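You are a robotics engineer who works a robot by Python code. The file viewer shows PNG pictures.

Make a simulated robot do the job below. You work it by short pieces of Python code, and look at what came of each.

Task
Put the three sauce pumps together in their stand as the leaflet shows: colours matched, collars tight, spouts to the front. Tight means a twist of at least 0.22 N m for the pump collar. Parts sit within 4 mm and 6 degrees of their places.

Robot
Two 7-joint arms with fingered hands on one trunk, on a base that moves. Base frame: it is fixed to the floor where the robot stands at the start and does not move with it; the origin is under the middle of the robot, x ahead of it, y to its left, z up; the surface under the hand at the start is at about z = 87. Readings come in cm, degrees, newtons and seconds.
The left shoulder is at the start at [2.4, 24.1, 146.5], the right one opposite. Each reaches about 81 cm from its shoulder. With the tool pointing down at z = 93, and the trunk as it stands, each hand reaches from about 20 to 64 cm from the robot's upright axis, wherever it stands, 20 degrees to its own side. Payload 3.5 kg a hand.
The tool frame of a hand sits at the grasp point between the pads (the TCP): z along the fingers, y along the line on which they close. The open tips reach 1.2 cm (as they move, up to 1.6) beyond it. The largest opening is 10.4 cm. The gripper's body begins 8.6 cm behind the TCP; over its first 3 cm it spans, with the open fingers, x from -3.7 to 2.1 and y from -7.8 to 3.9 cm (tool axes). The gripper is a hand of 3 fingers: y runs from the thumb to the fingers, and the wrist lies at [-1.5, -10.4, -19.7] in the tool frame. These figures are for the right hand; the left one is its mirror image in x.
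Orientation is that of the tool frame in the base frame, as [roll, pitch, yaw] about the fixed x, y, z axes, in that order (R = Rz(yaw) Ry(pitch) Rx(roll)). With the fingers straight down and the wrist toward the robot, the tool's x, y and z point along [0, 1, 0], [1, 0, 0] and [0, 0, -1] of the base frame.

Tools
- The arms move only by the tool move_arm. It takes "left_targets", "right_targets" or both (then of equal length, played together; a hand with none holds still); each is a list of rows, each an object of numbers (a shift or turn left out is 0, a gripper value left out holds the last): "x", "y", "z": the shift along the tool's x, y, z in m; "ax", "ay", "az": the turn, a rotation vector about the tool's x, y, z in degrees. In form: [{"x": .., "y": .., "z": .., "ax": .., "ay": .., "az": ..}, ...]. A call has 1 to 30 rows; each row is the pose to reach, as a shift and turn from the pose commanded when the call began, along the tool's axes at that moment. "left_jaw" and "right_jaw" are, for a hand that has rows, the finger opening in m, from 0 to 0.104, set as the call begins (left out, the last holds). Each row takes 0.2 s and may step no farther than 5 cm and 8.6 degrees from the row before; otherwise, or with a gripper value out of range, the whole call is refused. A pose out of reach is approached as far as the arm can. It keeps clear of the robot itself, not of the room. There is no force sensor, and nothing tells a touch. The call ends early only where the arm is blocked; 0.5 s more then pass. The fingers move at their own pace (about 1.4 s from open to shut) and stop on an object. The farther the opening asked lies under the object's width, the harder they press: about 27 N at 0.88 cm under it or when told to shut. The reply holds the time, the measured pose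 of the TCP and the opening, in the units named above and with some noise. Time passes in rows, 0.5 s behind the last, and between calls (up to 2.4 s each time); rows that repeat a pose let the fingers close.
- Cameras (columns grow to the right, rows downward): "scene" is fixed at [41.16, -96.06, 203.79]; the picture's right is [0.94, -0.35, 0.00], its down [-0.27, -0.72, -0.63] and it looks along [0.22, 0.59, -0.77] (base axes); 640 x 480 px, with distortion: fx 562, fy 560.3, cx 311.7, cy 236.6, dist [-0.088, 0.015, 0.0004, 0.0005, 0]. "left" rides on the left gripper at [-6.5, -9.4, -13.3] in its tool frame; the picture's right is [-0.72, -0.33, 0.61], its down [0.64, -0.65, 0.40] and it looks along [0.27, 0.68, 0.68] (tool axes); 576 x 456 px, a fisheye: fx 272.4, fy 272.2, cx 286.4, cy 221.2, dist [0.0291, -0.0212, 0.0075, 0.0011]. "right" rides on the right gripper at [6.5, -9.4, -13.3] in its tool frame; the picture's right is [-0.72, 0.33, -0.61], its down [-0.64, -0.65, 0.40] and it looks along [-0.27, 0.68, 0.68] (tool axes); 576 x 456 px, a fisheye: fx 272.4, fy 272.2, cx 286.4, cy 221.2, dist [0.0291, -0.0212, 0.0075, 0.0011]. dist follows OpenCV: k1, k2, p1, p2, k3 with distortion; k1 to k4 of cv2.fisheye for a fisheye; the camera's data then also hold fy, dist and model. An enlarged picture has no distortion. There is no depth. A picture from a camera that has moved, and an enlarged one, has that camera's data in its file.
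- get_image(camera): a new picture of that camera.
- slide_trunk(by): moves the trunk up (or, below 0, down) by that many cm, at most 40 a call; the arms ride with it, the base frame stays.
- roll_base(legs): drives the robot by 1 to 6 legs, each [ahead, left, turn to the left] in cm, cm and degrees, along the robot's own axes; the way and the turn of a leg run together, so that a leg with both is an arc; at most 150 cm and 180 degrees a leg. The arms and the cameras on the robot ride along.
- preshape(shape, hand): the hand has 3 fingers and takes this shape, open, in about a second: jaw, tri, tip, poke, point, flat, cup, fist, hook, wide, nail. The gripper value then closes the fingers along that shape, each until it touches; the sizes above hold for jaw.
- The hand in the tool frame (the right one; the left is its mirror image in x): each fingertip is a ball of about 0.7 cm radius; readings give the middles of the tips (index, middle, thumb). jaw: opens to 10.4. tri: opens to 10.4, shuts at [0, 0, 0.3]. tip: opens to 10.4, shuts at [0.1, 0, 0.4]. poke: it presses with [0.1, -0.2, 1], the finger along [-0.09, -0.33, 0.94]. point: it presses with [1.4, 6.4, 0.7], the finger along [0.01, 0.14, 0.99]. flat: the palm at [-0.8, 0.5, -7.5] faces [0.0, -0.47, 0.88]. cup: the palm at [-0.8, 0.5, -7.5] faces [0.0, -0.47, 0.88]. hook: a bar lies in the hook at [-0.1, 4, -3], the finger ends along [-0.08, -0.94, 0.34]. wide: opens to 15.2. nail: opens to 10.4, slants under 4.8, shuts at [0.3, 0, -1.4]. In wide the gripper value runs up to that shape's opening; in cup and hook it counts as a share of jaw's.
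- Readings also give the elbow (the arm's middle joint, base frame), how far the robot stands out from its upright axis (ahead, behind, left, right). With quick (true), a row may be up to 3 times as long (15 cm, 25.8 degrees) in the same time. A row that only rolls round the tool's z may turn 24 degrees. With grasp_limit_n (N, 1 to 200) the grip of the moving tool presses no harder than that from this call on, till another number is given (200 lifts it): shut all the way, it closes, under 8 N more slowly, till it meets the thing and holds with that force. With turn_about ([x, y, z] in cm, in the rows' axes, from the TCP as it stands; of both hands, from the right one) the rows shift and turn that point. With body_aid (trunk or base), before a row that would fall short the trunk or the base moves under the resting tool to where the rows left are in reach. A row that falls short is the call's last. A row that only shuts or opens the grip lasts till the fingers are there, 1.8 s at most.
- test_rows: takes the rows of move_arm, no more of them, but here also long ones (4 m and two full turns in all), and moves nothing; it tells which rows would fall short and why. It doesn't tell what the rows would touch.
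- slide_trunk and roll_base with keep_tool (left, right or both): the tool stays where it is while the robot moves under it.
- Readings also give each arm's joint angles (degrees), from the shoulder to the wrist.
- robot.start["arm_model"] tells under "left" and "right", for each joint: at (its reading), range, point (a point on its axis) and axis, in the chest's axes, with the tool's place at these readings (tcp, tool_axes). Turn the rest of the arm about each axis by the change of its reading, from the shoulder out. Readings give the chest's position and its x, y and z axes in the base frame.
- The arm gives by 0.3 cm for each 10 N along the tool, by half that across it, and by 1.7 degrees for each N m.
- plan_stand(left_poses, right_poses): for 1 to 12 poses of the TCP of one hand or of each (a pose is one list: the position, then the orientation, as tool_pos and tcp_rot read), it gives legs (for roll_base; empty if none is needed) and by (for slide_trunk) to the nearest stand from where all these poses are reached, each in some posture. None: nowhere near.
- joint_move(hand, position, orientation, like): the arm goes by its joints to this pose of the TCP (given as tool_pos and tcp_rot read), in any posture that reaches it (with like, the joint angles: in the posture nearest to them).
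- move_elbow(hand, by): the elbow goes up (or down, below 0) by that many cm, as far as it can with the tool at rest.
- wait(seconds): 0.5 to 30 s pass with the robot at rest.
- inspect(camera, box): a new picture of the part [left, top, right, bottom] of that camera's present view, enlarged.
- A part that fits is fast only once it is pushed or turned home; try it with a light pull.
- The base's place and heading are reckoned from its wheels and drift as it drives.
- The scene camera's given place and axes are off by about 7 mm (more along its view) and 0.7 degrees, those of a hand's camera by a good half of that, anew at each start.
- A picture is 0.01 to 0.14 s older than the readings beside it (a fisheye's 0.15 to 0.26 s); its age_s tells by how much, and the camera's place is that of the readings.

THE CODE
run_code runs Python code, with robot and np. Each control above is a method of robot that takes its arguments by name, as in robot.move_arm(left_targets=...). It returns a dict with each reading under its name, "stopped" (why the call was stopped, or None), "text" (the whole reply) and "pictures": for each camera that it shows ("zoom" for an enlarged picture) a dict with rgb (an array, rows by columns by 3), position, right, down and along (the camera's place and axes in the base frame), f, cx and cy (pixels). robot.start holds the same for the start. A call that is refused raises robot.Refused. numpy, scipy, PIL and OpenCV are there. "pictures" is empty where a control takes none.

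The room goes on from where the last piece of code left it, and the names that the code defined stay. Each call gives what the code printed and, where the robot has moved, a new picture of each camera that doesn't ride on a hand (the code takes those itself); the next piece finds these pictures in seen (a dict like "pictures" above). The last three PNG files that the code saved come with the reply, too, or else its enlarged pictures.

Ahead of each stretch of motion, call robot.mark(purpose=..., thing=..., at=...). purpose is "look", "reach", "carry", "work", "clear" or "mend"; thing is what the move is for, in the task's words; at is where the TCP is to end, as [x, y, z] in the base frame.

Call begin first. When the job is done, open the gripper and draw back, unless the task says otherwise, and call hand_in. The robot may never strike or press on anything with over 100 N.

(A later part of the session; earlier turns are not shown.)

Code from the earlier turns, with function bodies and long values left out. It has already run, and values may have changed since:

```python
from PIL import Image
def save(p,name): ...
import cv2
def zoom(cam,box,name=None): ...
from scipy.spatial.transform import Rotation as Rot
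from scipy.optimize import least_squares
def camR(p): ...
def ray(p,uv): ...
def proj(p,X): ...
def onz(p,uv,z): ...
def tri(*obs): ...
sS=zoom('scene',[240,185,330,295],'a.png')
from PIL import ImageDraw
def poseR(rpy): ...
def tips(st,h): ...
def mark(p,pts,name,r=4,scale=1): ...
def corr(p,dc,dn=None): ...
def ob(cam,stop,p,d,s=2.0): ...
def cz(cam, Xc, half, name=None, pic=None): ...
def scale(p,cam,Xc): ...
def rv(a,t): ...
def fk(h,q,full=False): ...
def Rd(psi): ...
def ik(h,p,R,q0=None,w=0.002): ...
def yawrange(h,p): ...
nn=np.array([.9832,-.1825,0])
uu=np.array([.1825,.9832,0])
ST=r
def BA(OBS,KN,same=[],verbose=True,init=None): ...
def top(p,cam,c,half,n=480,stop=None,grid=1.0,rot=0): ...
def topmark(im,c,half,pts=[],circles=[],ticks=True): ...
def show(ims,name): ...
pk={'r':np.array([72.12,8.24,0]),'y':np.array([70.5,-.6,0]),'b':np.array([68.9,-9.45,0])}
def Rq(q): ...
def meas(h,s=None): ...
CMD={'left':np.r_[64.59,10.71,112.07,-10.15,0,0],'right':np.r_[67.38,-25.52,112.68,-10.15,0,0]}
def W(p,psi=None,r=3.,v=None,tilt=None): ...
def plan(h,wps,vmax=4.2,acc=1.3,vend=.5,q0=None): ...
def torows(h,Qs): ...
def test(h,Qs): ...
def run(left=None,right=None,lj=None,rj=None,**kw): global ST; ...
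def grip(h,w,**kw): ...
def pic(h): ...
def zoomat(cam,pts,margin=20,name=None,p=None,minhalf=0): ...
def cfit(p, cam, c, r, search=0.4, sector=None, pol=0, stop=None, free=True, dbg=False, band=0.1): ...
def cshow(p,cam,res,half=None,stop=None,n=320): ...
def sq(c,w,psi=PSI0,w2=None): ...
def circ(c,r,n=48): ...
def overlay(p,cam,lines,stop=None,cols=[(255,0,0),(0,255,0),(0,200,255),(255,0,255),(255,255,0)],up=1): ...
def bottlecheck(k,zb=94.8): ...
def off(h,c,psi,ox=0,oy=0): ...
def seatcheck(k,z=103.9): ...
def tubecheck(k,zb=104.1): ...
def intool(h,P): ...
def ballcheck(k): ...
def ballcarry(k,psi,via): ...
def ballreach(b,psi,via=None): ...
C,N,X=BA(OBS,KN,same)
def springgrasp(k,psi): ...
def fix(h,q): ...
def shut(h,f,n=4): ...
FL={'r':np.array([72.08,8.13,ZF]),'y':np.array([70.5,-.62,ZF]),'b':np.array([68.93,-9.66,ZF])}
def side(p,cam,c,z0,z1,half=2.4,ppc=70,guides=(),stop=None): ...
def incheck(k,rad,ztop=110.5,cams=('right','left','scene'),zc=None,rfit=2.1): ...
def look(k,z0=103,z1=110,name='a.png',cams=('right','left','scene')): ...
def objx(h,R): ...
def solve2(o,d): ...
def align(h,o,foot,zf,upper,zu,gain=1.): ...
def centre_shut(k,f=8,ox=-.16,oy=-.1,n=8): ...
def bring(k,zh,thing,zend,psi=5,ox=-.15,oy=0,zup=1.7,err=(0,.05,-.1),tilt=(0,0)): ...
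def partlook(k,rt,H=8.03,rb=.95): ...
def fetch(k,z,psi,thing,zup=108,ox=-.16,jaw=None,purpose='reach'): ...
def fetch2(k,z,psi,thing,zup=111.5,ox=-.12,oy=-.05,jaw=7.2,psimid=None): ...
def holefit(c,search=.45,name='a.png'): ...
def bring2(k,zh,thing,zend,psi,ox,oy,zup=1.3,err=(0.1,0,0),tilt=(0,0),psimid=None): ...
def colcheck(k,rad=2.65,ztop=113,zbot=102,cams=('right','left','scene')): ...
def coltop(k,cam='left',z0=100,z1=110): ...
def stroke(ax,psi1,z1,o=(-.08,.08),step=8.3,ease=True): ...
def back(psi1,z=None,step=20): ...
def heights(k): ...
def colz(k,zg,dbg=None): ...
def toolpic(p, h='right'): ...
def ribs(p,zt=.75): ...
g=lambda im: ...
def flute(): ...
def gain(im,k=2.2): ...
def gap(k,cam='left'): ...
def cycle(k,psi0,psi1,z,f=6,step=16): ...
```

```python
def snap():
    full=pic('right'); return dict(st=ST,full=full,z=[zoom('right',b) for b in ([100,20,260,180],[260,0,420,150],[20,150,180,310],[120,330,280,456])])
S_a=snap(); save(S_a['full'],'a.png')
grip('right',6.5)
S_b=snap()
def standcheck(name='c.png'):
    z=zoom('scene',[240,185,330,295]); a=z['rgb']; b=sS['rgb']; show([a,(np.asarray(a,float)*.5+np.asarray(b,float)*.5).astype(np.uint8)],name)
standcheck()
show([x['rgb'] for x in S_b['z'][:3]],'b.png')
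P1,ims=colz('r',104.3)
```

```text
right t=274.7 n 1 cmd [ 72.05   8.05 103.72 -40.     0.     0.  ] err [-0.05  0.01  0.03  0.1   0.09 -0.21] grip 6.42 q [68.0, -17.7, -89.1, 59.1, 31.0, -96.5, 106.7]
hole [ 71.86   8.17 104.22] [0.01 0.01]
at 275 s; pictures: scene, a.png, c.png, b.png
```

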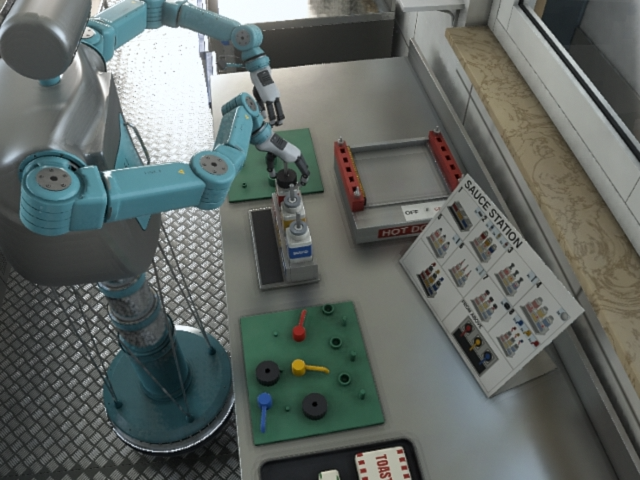

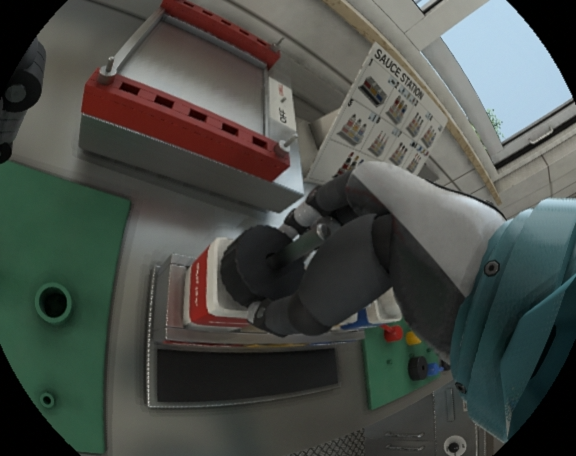

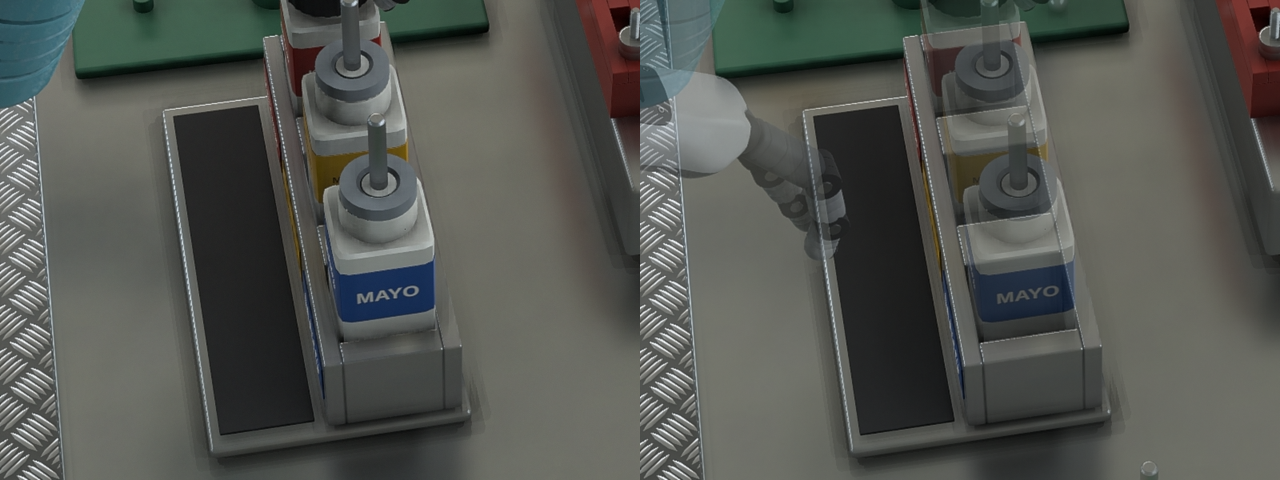

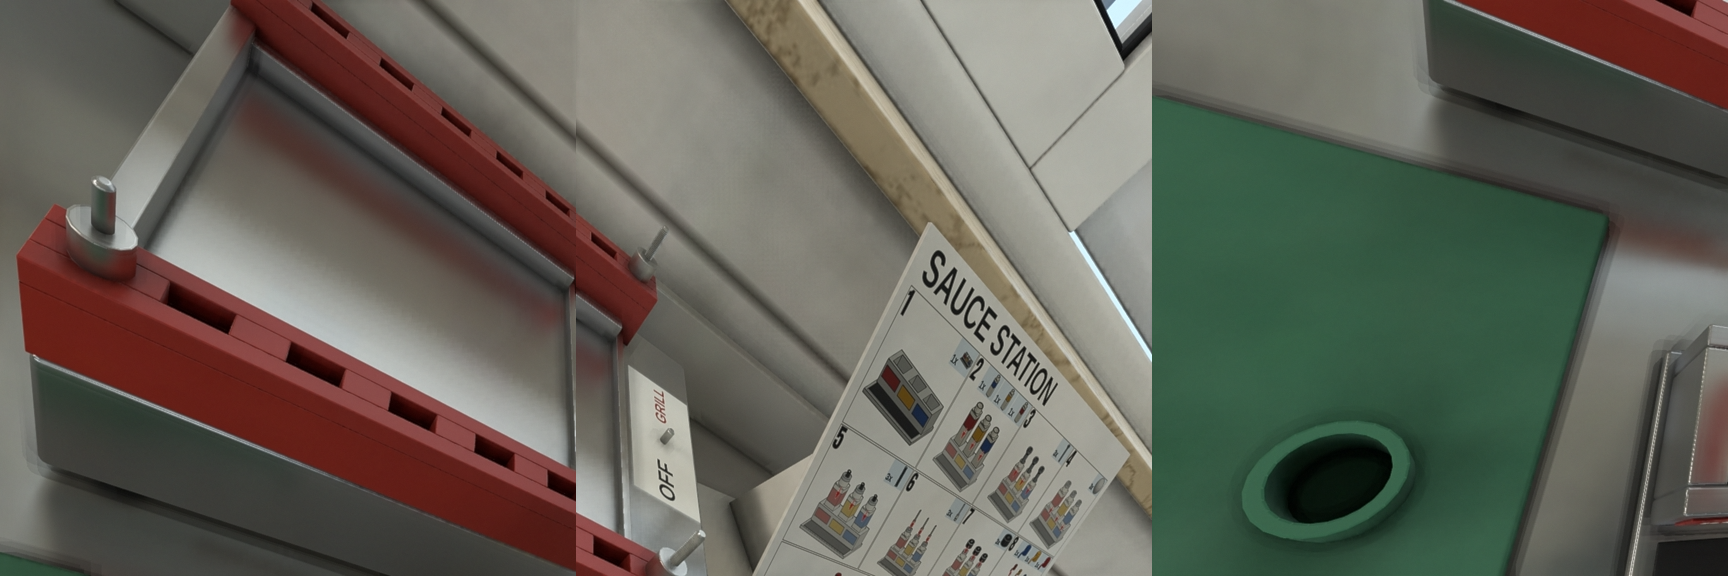

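```python
def depthpt(p,uv):
    o,d=ray(p,uv); ts=[120.]
    if d[2]<-.05: ts.append((87.5-o[2])/d[2])
    if d@nn>.05:
        ts.append((122-o@nn)/(d@nn))
        t=(97-o[2])/d[2] if d[2]<-.05 else 1e3; P_=o+t*d
        if 85<P_@nn<110 and -25<P_@uu<40: ts.append(t)
    return o+min(ts)*d
def give(Sa,Sb,verbose=True):
    Pw=[];D=[]
    ref=Sb['z'][0]
    for a,b in zip(Sa['z'],Sb['z']):
        ga=cv2.cvtColor(np.asarray(a['rgb']).astype(np.uint8),cv2.COLOR_RGB2GRAY); gb=cv2.cvtColor(np.asarray(b['rgb']).astype(np.uint8),cv2.COLOR_RGB2GRAY)
        ga=np.clip(ga*(gb.mean()/ga.mean()),0,255).astype(np.uint8)
        pts=cv2.goodFeaturesToTrack(gb,60,.03,18,blockSize=7)
        if pts is None: continue
        p2,s,e=cv2.calcOpticalFlowPyrLK(gb,ga,pts,None,winSize=(25,25),maxLevel=2); p3,s2,e=cv2.calcOpticalFlowPyrLK(ga,gb,p2,None,winSize=(25,25),maxLevel=2)
        aa=dict(a); aa.update({k:b[k] for k in('position','right','down','along')})
        for u,v,w in zip(pts[:,0],p2[:,0],p3[:,0]):
            if np.linalg.norm(u-w)<.2 and np.linalg.norm(u-v)<25:
                Pw.append(depthpt(b,u)); D.append(ray(aa,v)[1])
    Pw=np.array(Pw);D=np.array(D); m=meas('right',Sb['st']); o=np.array(ref['position'])
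    def res(x):
        Rr=Rot.from_rotvec(np.radians(x[3:])).as_matrix(); o2=m[:3]+x[:3]+Rr@(o-m[:3]); v=(Pw-o2)@Rr; v/=np.linalg.norm(v,axis=1)[:,None]
        return np.degrees(v-D).ravel()
    s=least_squares(res,np.zeros(6),loss='cauchy',f_scale=.02)
    print('give: shift',s.x[:3],'turn',s.x[3:],'n',len(Pw),'rms',np.median(np.abs(s.fun)).round(4),' => torque %.2f Nm'%(s.x[5]/1.7))
    return s.x
gv=give(S_a,S_b)
print(np.array(S_a['st']['right_joint angles'])-S_b['st']['right_joint angles'])
```

```text
give: shift [-0.01 -0.08  0.08] turn [ 0.03 -0.17  0.79] n 146 rms 0.0106  => torque 0.46 Nm
[ 0.1  0.4 -0.1  0.7 -0.2 -0.1  0.1]
at 275 s; pictures: none, as the robot has not moved
```

```python
g0=gap('r')
def final(k,psi0,psi1,z,f,ax):
    q=CMD['right'].copy()
    if abs(q[3]-psi0)>1:
        Q=back(psi0); run(right=Q)
    q=CMD['right'].copy(); q[:2]=ax; q[2]=z
    run(right=np.array([q]*5),rj=0,grasp_limit_n=f); print(ST['right_fingertips'])
    fa=flute()
    run(right=back(psi1,step=6)); print(ST['right_fingertips'])
    fb=flute(); Sa=snap(); g1=gap(k)
    grip('right',6.5); Sb=snap(); g2=gap(k); x=give(Sa,Sb)
    show([gain(fa['rgb']),gain(fb['rgb'])],'a.png'); return g1,g2
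g1,g2=final('r',-12,-38,103.65,10,[72.0,8.1])
Image.fromarray(np.vstack([g0[150:],g1[150:],g2[150:]])).save('b.png'); standcheck()
```

```text
right t=275.8 n 3 cmd [ 72.05   8.05 103.72 -12.     0.     0.  ] err [-0.05 -0.06 -0.01  0.4  -0.08  0.12] grip 6.42 q [70.7, -6.2, -92.9, 75.6, 32.7, -82.6, 89.2]
right t=277.2 n 5 cmd [ 72.     8.1  103.65 -12.     0.     0.  ] err [-0.07  0.15 -0.21  0.1   0.04  0.2 ] grip 4.65 q [70.6, -6.5, -92.9, 75.3, 32.6, -82.6, 89.4]
[[0.66, 3.07, 0.45], [-1.07, 2.92, 0.38], [0.05, -3.16, 0.37]]
right t=279.0 n 6 cmd [ 72.     8.1  103.65 -38.     0.     0.  ] err [-0.1  -0.09 -0.14  0.7  -0.08  0.06] grip 4.4 q [67.7, -16.7, -88.9, 60.8, 30.4, -95.9, 104.8]
[[0.69, 3.07, 0.42], [-1.1, 2.82, 0.38], [-0.54, -3.29, 0.33]]
right t=281.3 n 1 cmd [ 72.     8.1  103.65 -38.     0.     0.  ] err [-0.09 -0.04 -0.11  0.1  -0.   -0.  ] grip 6.42 q [67.7, -16.9, -88.8, 60.5, 30.4, -96.1, 105.1]
give: shift [-0.01 -0.05 -0.08] turn [-0.05 -0.05  0.56] n 156 rms 0.0097  => torque 0.33 Nm
at 281 s; pictures: scene, a.png, b.png, c.png
```

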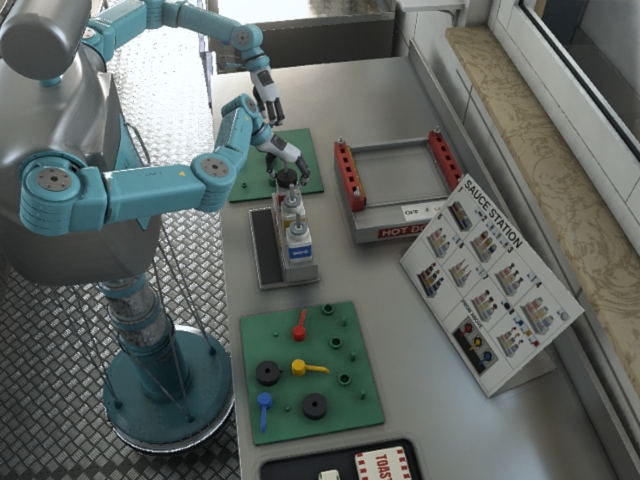

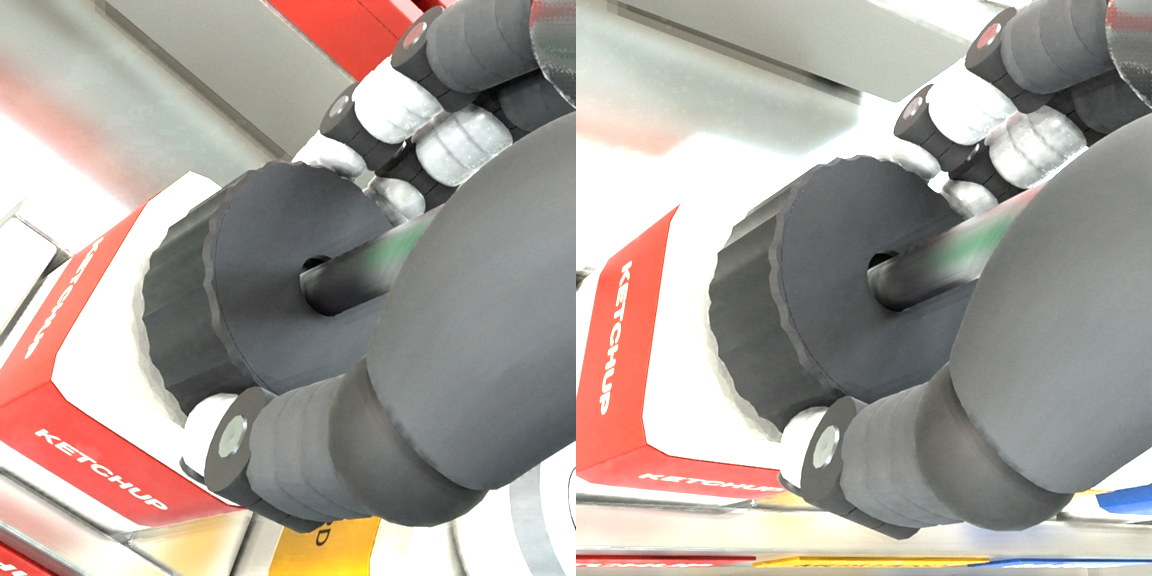

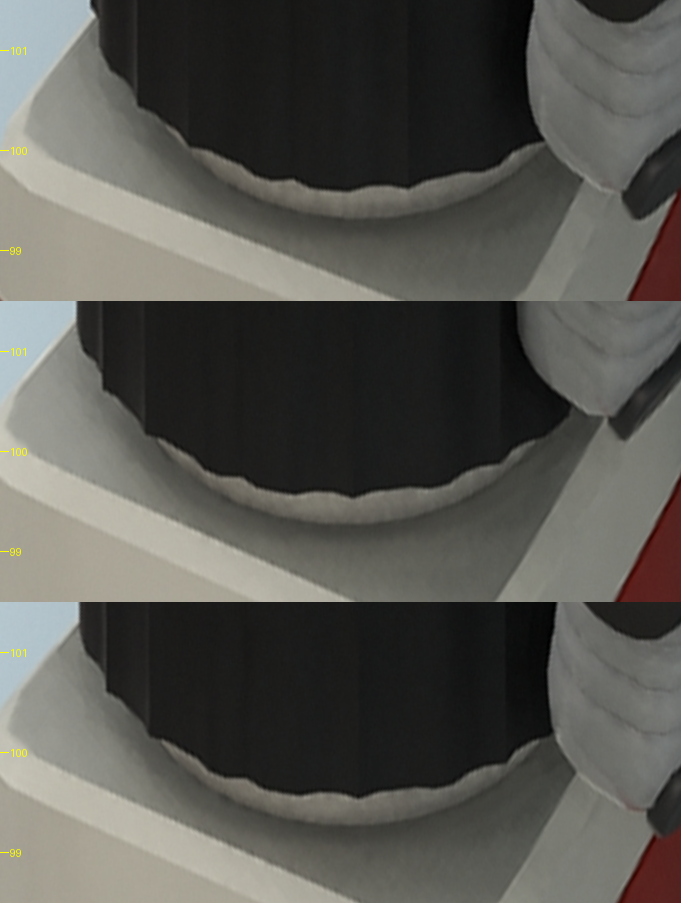

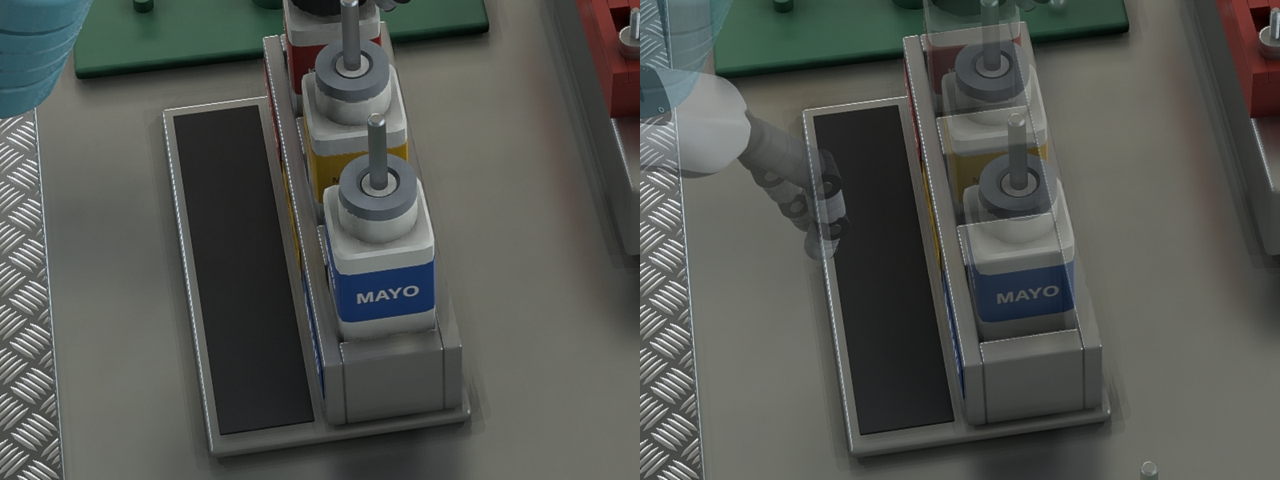

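```python
g0=g2
g1,g2=final('r',-14,-38,103.65,15,[72.0,8.1])
Image.fromarray(np.vstack([g0[150:],g1[150:],g2[150:]])).save('b.png'); standcheck()
```

```text
right t=282.3 n 3 cmd [ 72.     8.1  103.65 -14.     0.     0.  ] err [-0.05 -0.07 -0.1   0.2  -0.36 -0.22] grip 6.42 q [70.1, -7.1, -92.5, 74.8, 31.7, -84.3, 90.6]
right t=284.1 n 5 cmd [ 72.     8.1  103.65 -14.     0.     0.  ] err [-0.05 -0.06 -0.13  0.   -0.12 -0.07] grip 4.49 q [70.0, -7.2, -92.4, 74.7, 31.7, -84.3, 90.7]
[[0.61, 3.03, 0.36], [-1.05, 2.83, 0.44], [-0.07, -3.2, 0.27]]
right t=285.8 n 5 cmd [ 72.     8.1  103.65 -38.     0.     0.  ] err [-0.14 -0.03 -0.03  0.7  -0.02  0.14] grip 4.24 q [68.0, -16.4, -89.5, 61.0, 31.1, -95.5, 105.0]
[[0.71, 2.93, 0.43], [-1.09, 2.71, 0.38], [-0.56, -3.12, 0.23]]
right t=287.4 n 1 cmd [ 72.     8.1  103.65 -38.     0.     0.  ] err [-0.14 -0.06 -0.16  0.1   0.14  0.02] grip 6.37 q [68.1, -16.8, -89.3, 60.3, 31.1, -95.7, 105.4]
give: shift [-0.05 -0.11 -0.14] turn [-0.04 -0.02  0.64] n 159 rms 0.0123  => torque 0.37 Nm
at 287 s; pictures: scene, a.png, b.png, c.png
```

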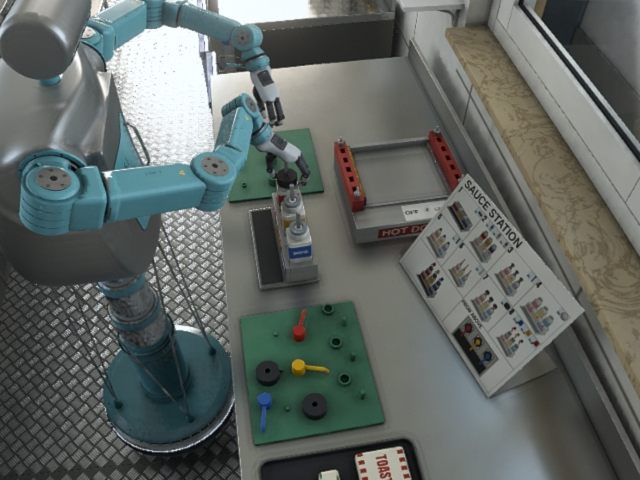

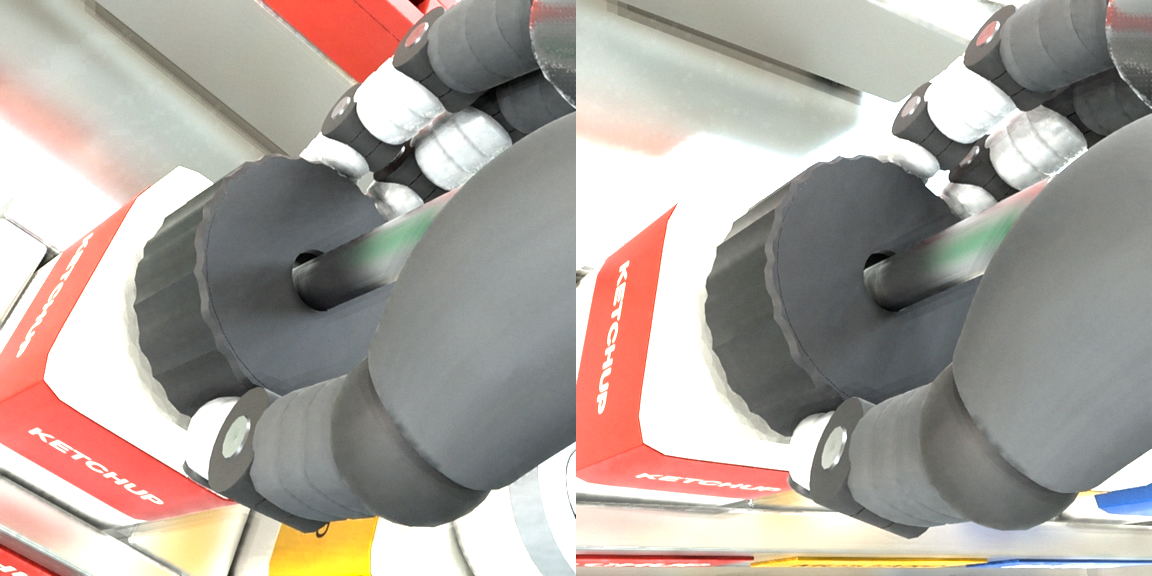

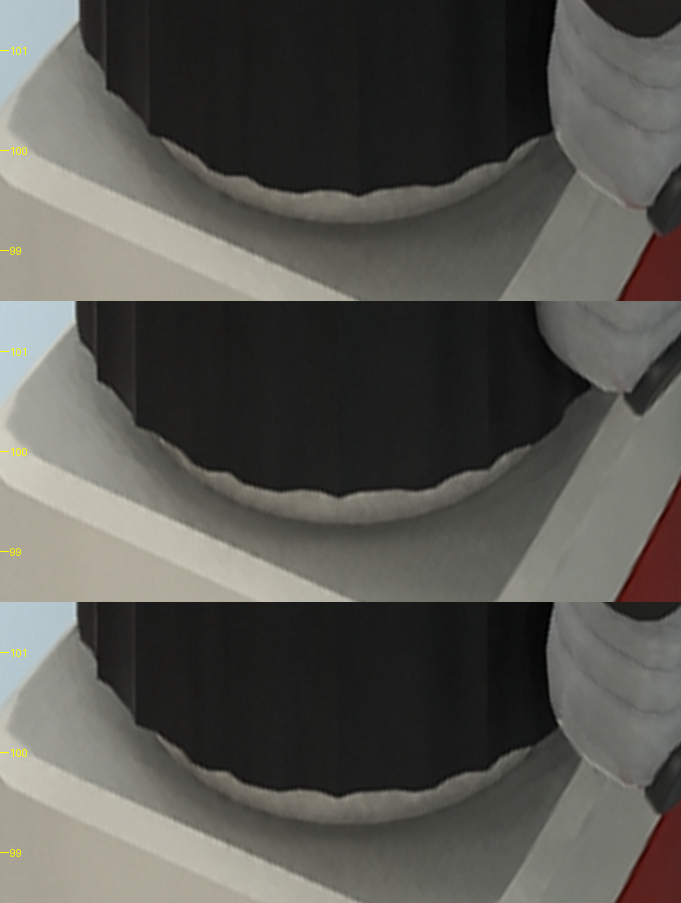

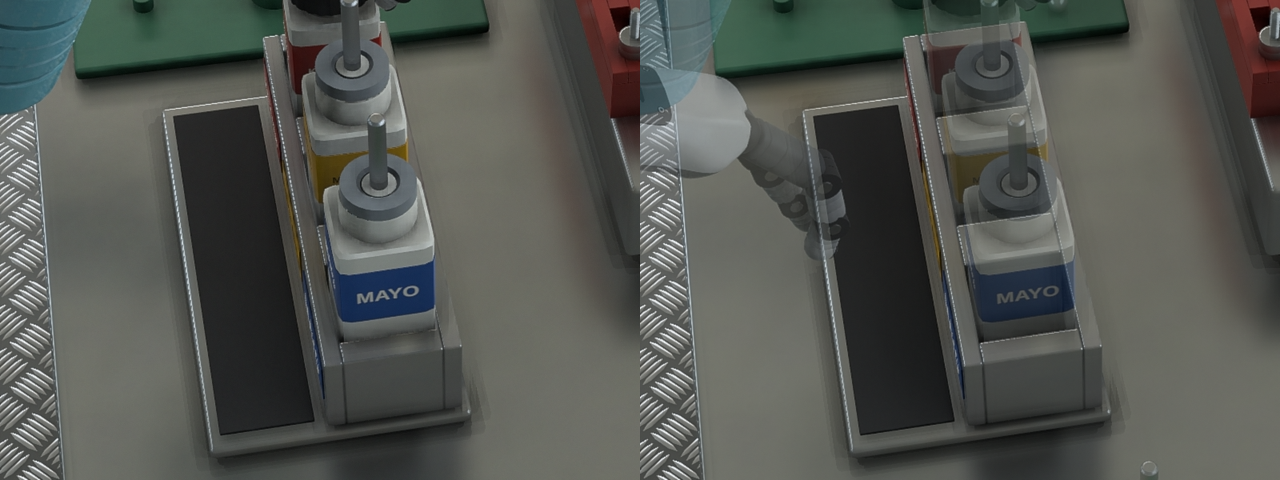

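```python
def bottleyaw(k,cams=('right','left','scene'),name='a.png',zs=100.55):
    ims=[]
    for cam in cams:
        c=np.r_[pk[k][:2],zs]; p=zoomat(cam,[c],{'right':90,'left':42,'scene':22}[cam]); im=top(p,cam,c,4.5,540)
        I=Image.fromarray(im); d=ImageDraw.Draw(I); kk=539/9
        pts=sq(c,5.4); d.line([((4.5-(P[1]-c[1]))*kk,(4.5-(P[0]-c[0]))*kk) for P in pts],fill=(0,255,0)); ims.append(np.array(I))
    show(ims,name)
bottleyaw('r')
```

```text
at 287 s; pictures: a.png
```

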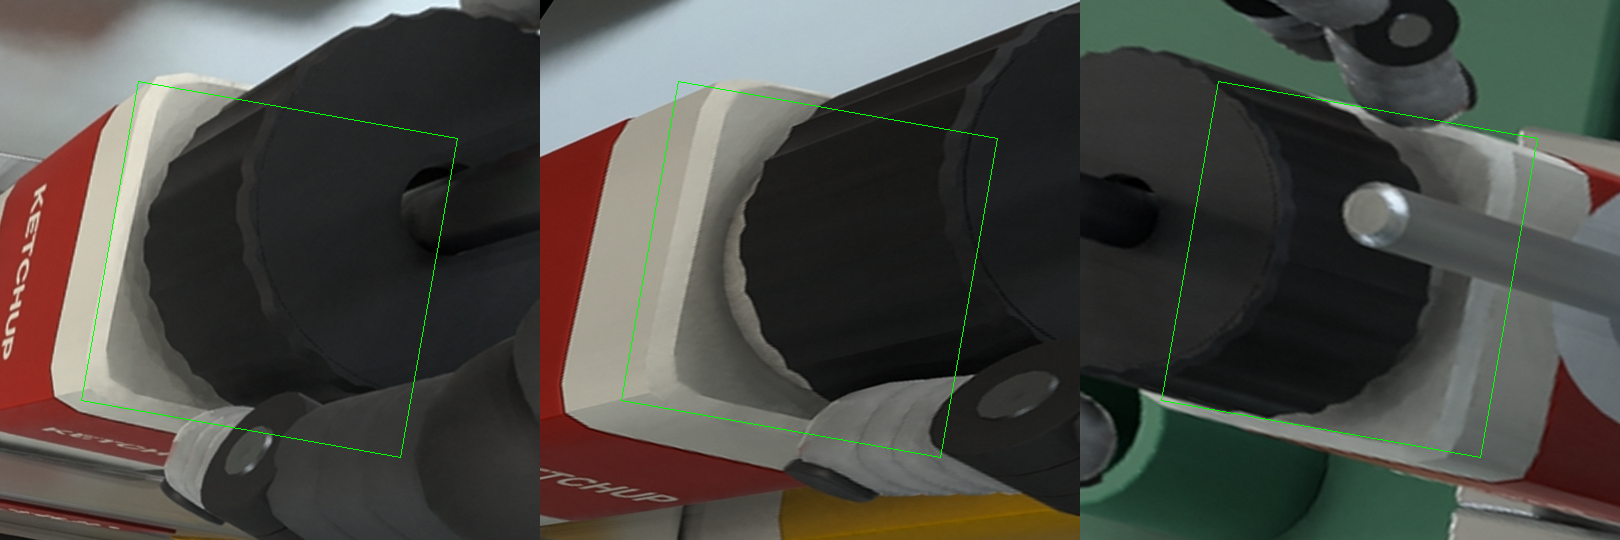

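```python
for k,lo,hi in (('y',-100,130),('b',-130,160)):
    c=FL[k]
    angs=list(range(-40,lo-1,-10))+list(range(lo+20,100,30))+list(range(100,hi+1,10))
    r=robot.test_rows(right_targets=torows('right',[[72,8.1,112,-38,0,0],[c[0],c[1],112,-38,0,0]]+[[c[0],c[1],104,a,0,0] for a in angs]))
    print(k,{i+3:a for i,a in enumerate(angs)}); print(r['text'][:200])
robot.mark(purpose='clear',thing='pump collar',at=[72,8.1,111.5])
if fetch2('cB',89.75,110,'pump collar',zup=112,ox=-.08,oy=-.05,jaw=7.0,psimid=40): f=holefit(X['cB'])
```

```text
y {3: -40, 4: -50, 5: -60, 6: -70, 7: -80, 8: -90, 9: -100, 10: -80, 11: -50, 12: -20, 13: 10, 14: 40, 15: 70, 16: 100, 17: 110, 18: 120, 19: 130}
every row is in reach
right fingertips at the last pose, as now bent (base frame): [[67.5, 2.0, 103.6], [68.8, 3.1, 103.6], [73.2, -3.7, 103.7]]
b {3: -40, 4: -50, 5: -60, 6: -70, 7: -80, 8: -90, 9: -100, 10: -110, 11: -120, 12: -130, 13: -110, 14: -80, 15: -50, 16: -20, 17: 10, 18: 40, 19: 70, 20: 100, 21: 110, 22: 120, 23: 130, 24: 140, 25: 150, 26: 160}
right hand would fall short: row 25, 26 (row 25: joint 6, 7 at its end (1 is at the shoulder); short by 0.2 cm and 57.0 degrees; the last pose is in reach with the trunk moved by -5.0 cm; with body_ai
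26 every row is in reach
right fingertips at the last pose, as now bent (base frame): [[49.9, -32.7, 89.3], [51.5, -32.1, 89.3], [53.3, -40.0, 89.4]]
right t=293.0 n 26 cmd [ 51.86 -36.13  89.75 110.     0.     0.  ] err [-0.02 -0.   -0.12  0.1  -0.09 -0.03] grip 6.78 q [56.7, 54.0, -92.8, 63.7, 121.5, -70.8, -126.3]
in tool [-0.1  -0.06 -0.69]
hole (array([ 52.11, -36.16,  90.32]), np.float64(0.604946289807193), 0.00384366070019887) in tool [-0.25 -0.13 -0.69]
at 293 s; pictures: scene, a.png
```

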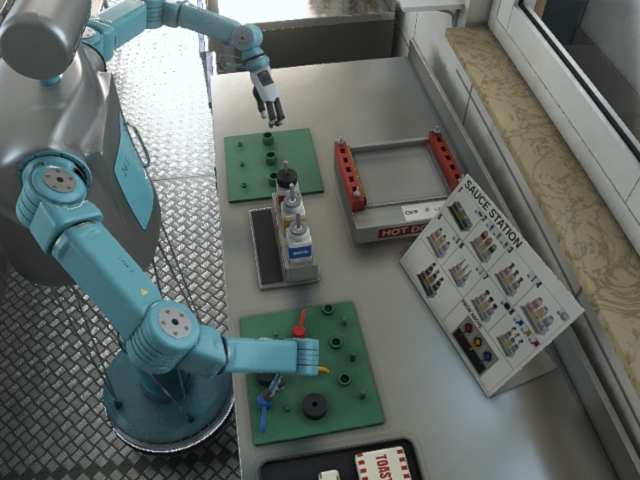

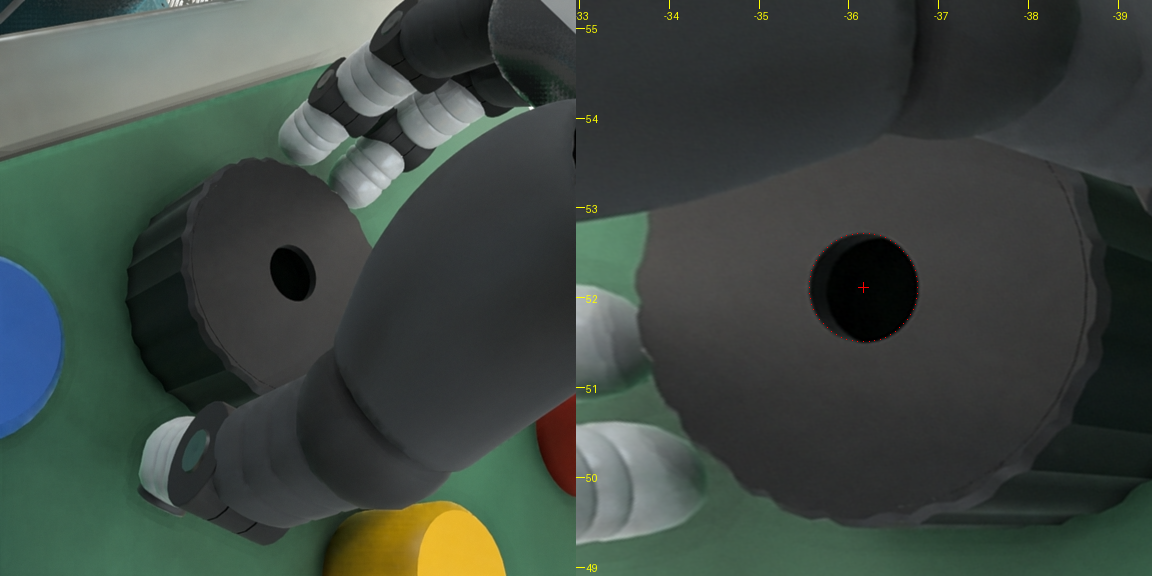

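```python
q=CMD['right'].copy(); q[:3]+=Rq(q)@[-.1,-.05,0]
run(right=np.array([q]*6),rj=0,grasp_limit_n=10); print(ST['right_fingertips'],objx('right',3.3))
if ST['right_grip_width']<4.9 and bring2('y',111.55,'pump collar',104.5,120,-.1,.05,err=(0,-.05,-.05),psimid=110):
    m=meas('right'); f=holefit(m[:3]+[0,0,.72],name='b.png'); o=colcheck('y',cams=('right','left'))
```

```text
right t=294.7 n 6 cmd [ 51.98 -36.14  89.75 110.     0.     0.  ] err [-0.05  0.04 -0.04  0.1  -0.19 -0.07] grip 4.66 q [56.8, 53.8, -92.8, 63.5, 121.5, -70.8, -126.3]
[[0.62, 3.12, 0.39], [-1.12, 2.92, 0.38], [-0.05, -3.27, 0.3]] [ 0.1  -0.06  3.22]
16 every row is in reach
right fingertips at the last pose, as now bent (base frame): [[68.3, 1.7, 111.2], [69.9, 2.5, 111.2], [72.0, -3.4, 111.3]]
right t=298.3 n 16 cmd [ 70.44  -0.66 111.6  120.     0.     0.  ] err [ 0.01  0.05 -0.1  -0.3   0.17  0.1 ] grip 4.54 q [83.3, 3.0, -87.4, 47.0, 119.8, -84.1, -89.2]
[[0.55, 2.99, 0.31], [-1.15, 2.89, 0.38], [-0.05, -3.27, 0.3]]
hole (array([ 70.61,  -0.53, 112.22]), np.float64(0.6186160536131304), 0.004268662047820122) in tool [-0.18 -0.01 -0.72]
right flange [ 70.75  -0.58 104.  ] 0.005 t [ 1.   -0.07]
left flange [ 70.47  -0.51 104.  ] 0.01 t [-0.99 -0.17]
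at 298 s; pictures: scene, b.png, a.png
```

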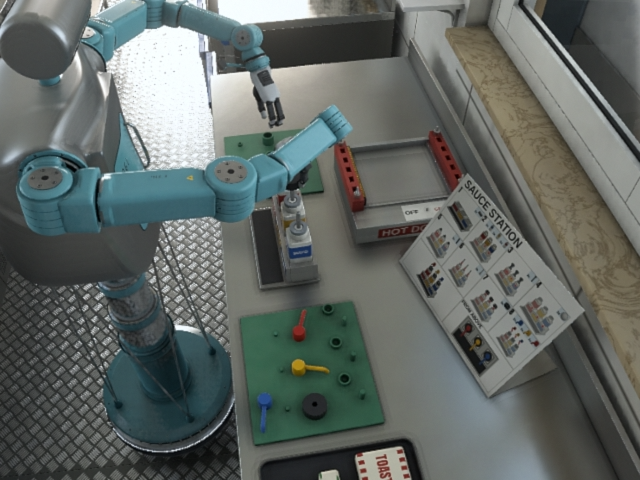

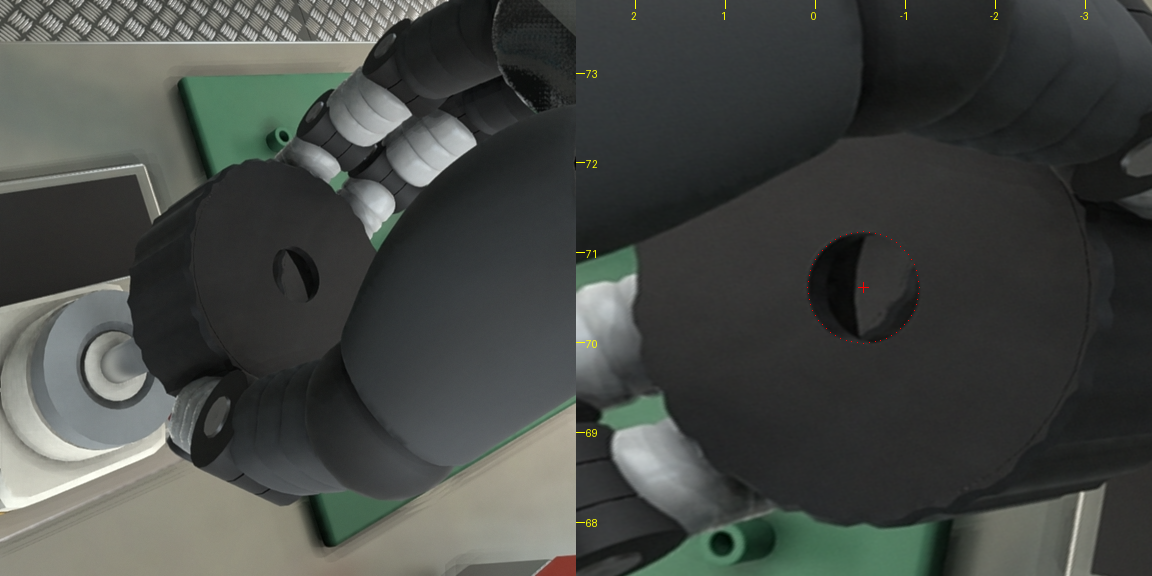

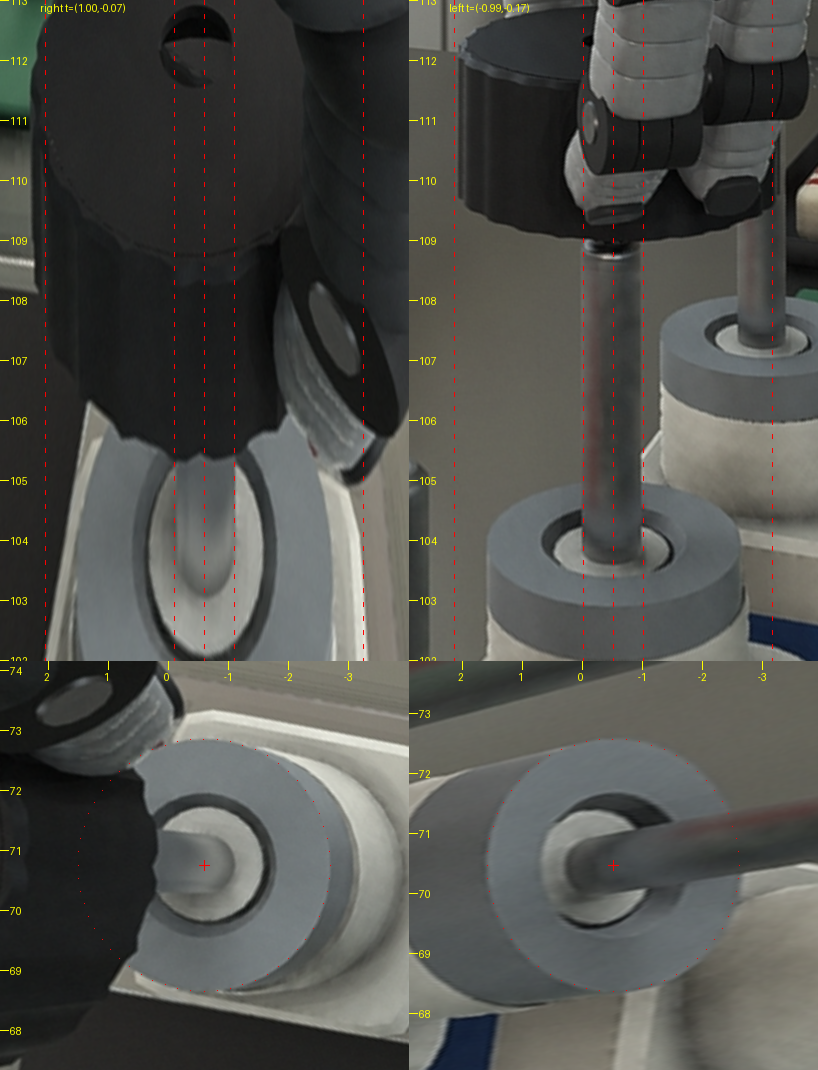

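```python
p=CMD['right'][:3]+[.12,-.05,0]
run(right=plan('right',[W([p[0],p[1],110.8],v=.8,r=.2),W([p[0],p[1],109.3],v=1,r=0),W([p[0],p[1],108.0],v=.6,r=0),W([p[0],p[1],106.2],v=1.2,r=0),W([p[0],p[1],104.62],v=.5)]))
print(ST['right_fingertips']); look('y',101,107,cams=('right','left')); show([coltop('y','left',99)],'b.png')
```

```text
right t=300.7 n 10 cmd [ 70.56  -0.71 104.62 120.     0.     0.  ] err [ 0.02  0.11 -0.07 -0.3   0.22  0.01] grip 4.54 q [76.2, -1.4, -87.5, 36.6, 116.0, -82.1, -97.5]
[[0.55, 2.99, 0.31], [-1.15, 2.89, 0.38], [-0.05, -3.27, 0.3]]
at 301 s; pictures: scene, a.png, b.png
```

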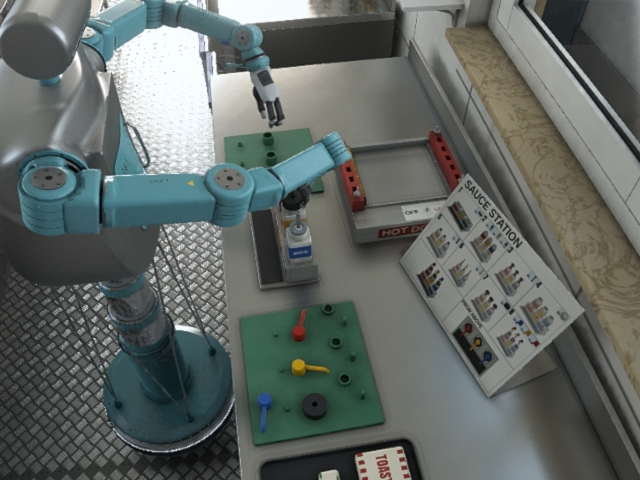

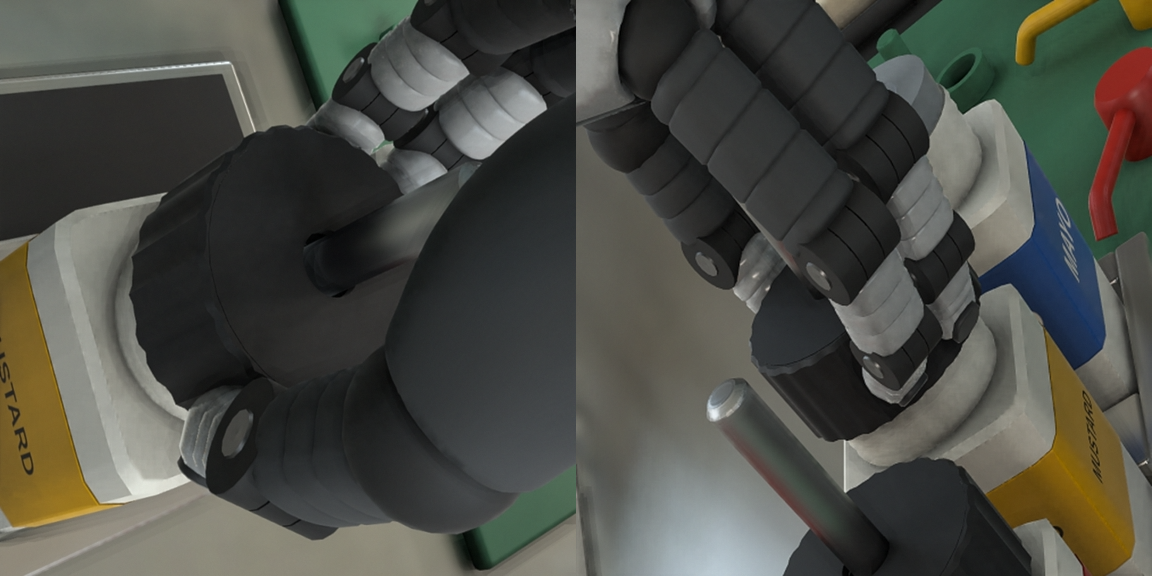

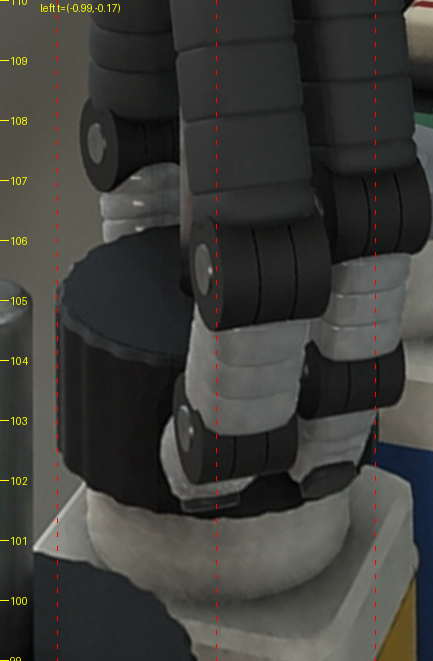

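```python
AX=np.array([70.55,-.6])
robot.mark(purpose='work',thing='pump collar',at=[70.55,-.6,103.7])
q=CMD['right'].copy(); q[2]=104.38; old=CMD['right'].copy(); CMD['right']=q
Q=np.vstack([q,stroke(AX,-92,104.2,o=(-.15,0),step=8.5)]); CMD['right']=old
r=test('right',Q)
if 'every row' in r['text']:
    fl0=flute(); run(right=Q); print(ST['right_fingertips']); fl1=flute()
    show([gain(fl0['rgb']),gain(fl1['rgb'])],'a.png'); show([coltop('y','left',99),coltop('y','scene',99)],'b.png')
```

```text
27 right hand would fall short: row 23, 24, 25, 26, 27 (row 23: the arm is stretched; short by 0.2 cm and 169.0 degrees; another posture of the arm reaches the last pose; with body_aid the robot looks for a place from which the rows are in reach)
right fingertips at the last pose, as now bent (base frame): [[71.2, -3.6, 103.8], [69.5, -3.5, 103.8], [70.8, 2.6, 103.9]]
at 301 s; pictures: scene
```

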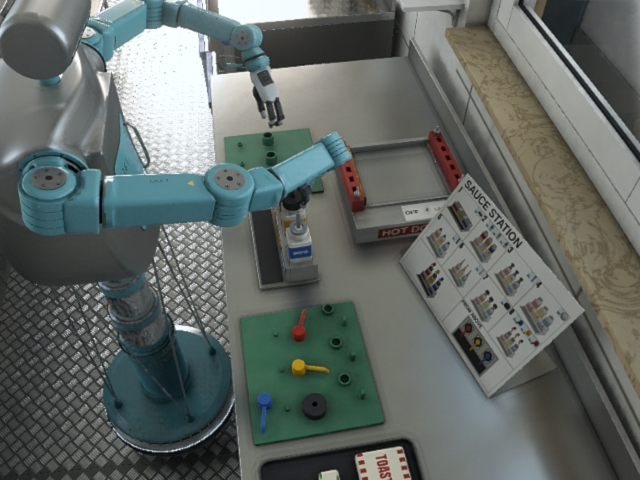

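```python
def torows(h,Qs):
    q0=CMD[h];R0=Rq(q0);out=[]
    for q in np.array(Qs,float):
        s=R0.T@(q[:3]-q0[:3])/100; a=np.degrees(Rot.from_matrix(R0.T@Rq(q)).as_rotvec())
        want=-(q[3]-q0[3]); n=np.linalg.norm(a)
        if n>1 and abs(a[2]-want)>90: a=a*(n-360)/n
        out.append(dict(x=float(s[0]),y=float(s[1]),z=float(s[2]),ax=float(a[0]),ay=float(a[1]),az=float(a[2])))
    return out
print([round(x['az']) for x in torows('right',Q)])
r=test('right',Q)
if 'every row' in r['text']:
    fl0=flute(); run(right=Q); print(ST['right_fingertips']); fl1=flute()
    show([gain(fl0['rgb']),gain(fl1['rgb'])],'a.png'); show([coltop('y','left',99),coltop('y','scene',99)],'b.png')
```

```text
[0, 4, 13, 21, 30, 38, 47, 55, 64, 72, 81, 89, 98, 106, 114, 123, 131, 140, 148, 157, 165, 174, 182, 191, 199, 208, 212]
27 every row is in reach
right fingertips at the last pose, as now bent (base frame): [[71.2, -3.6, 103.8], [69.5, -3.5, 103.8], [70.8, 2.6, 103.9]]
right t=306.5 n 27 cmd [ 70.7   -0.61 104.2  -92.     0.     0.  ] err [-0.07 -0.02  0.16  0.3  -0.1   0.  ] grip 4.55 q [71.4, -19.9, -86.0, 41.0, 46.3, -112.3, 140.0]
[[0.55, 2.99, 0.31], [-1.07, 2.75, 0.39], [0.18, -3.15, 0.32]]
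at 306 s; pictures: scene, a.png, b.png
```

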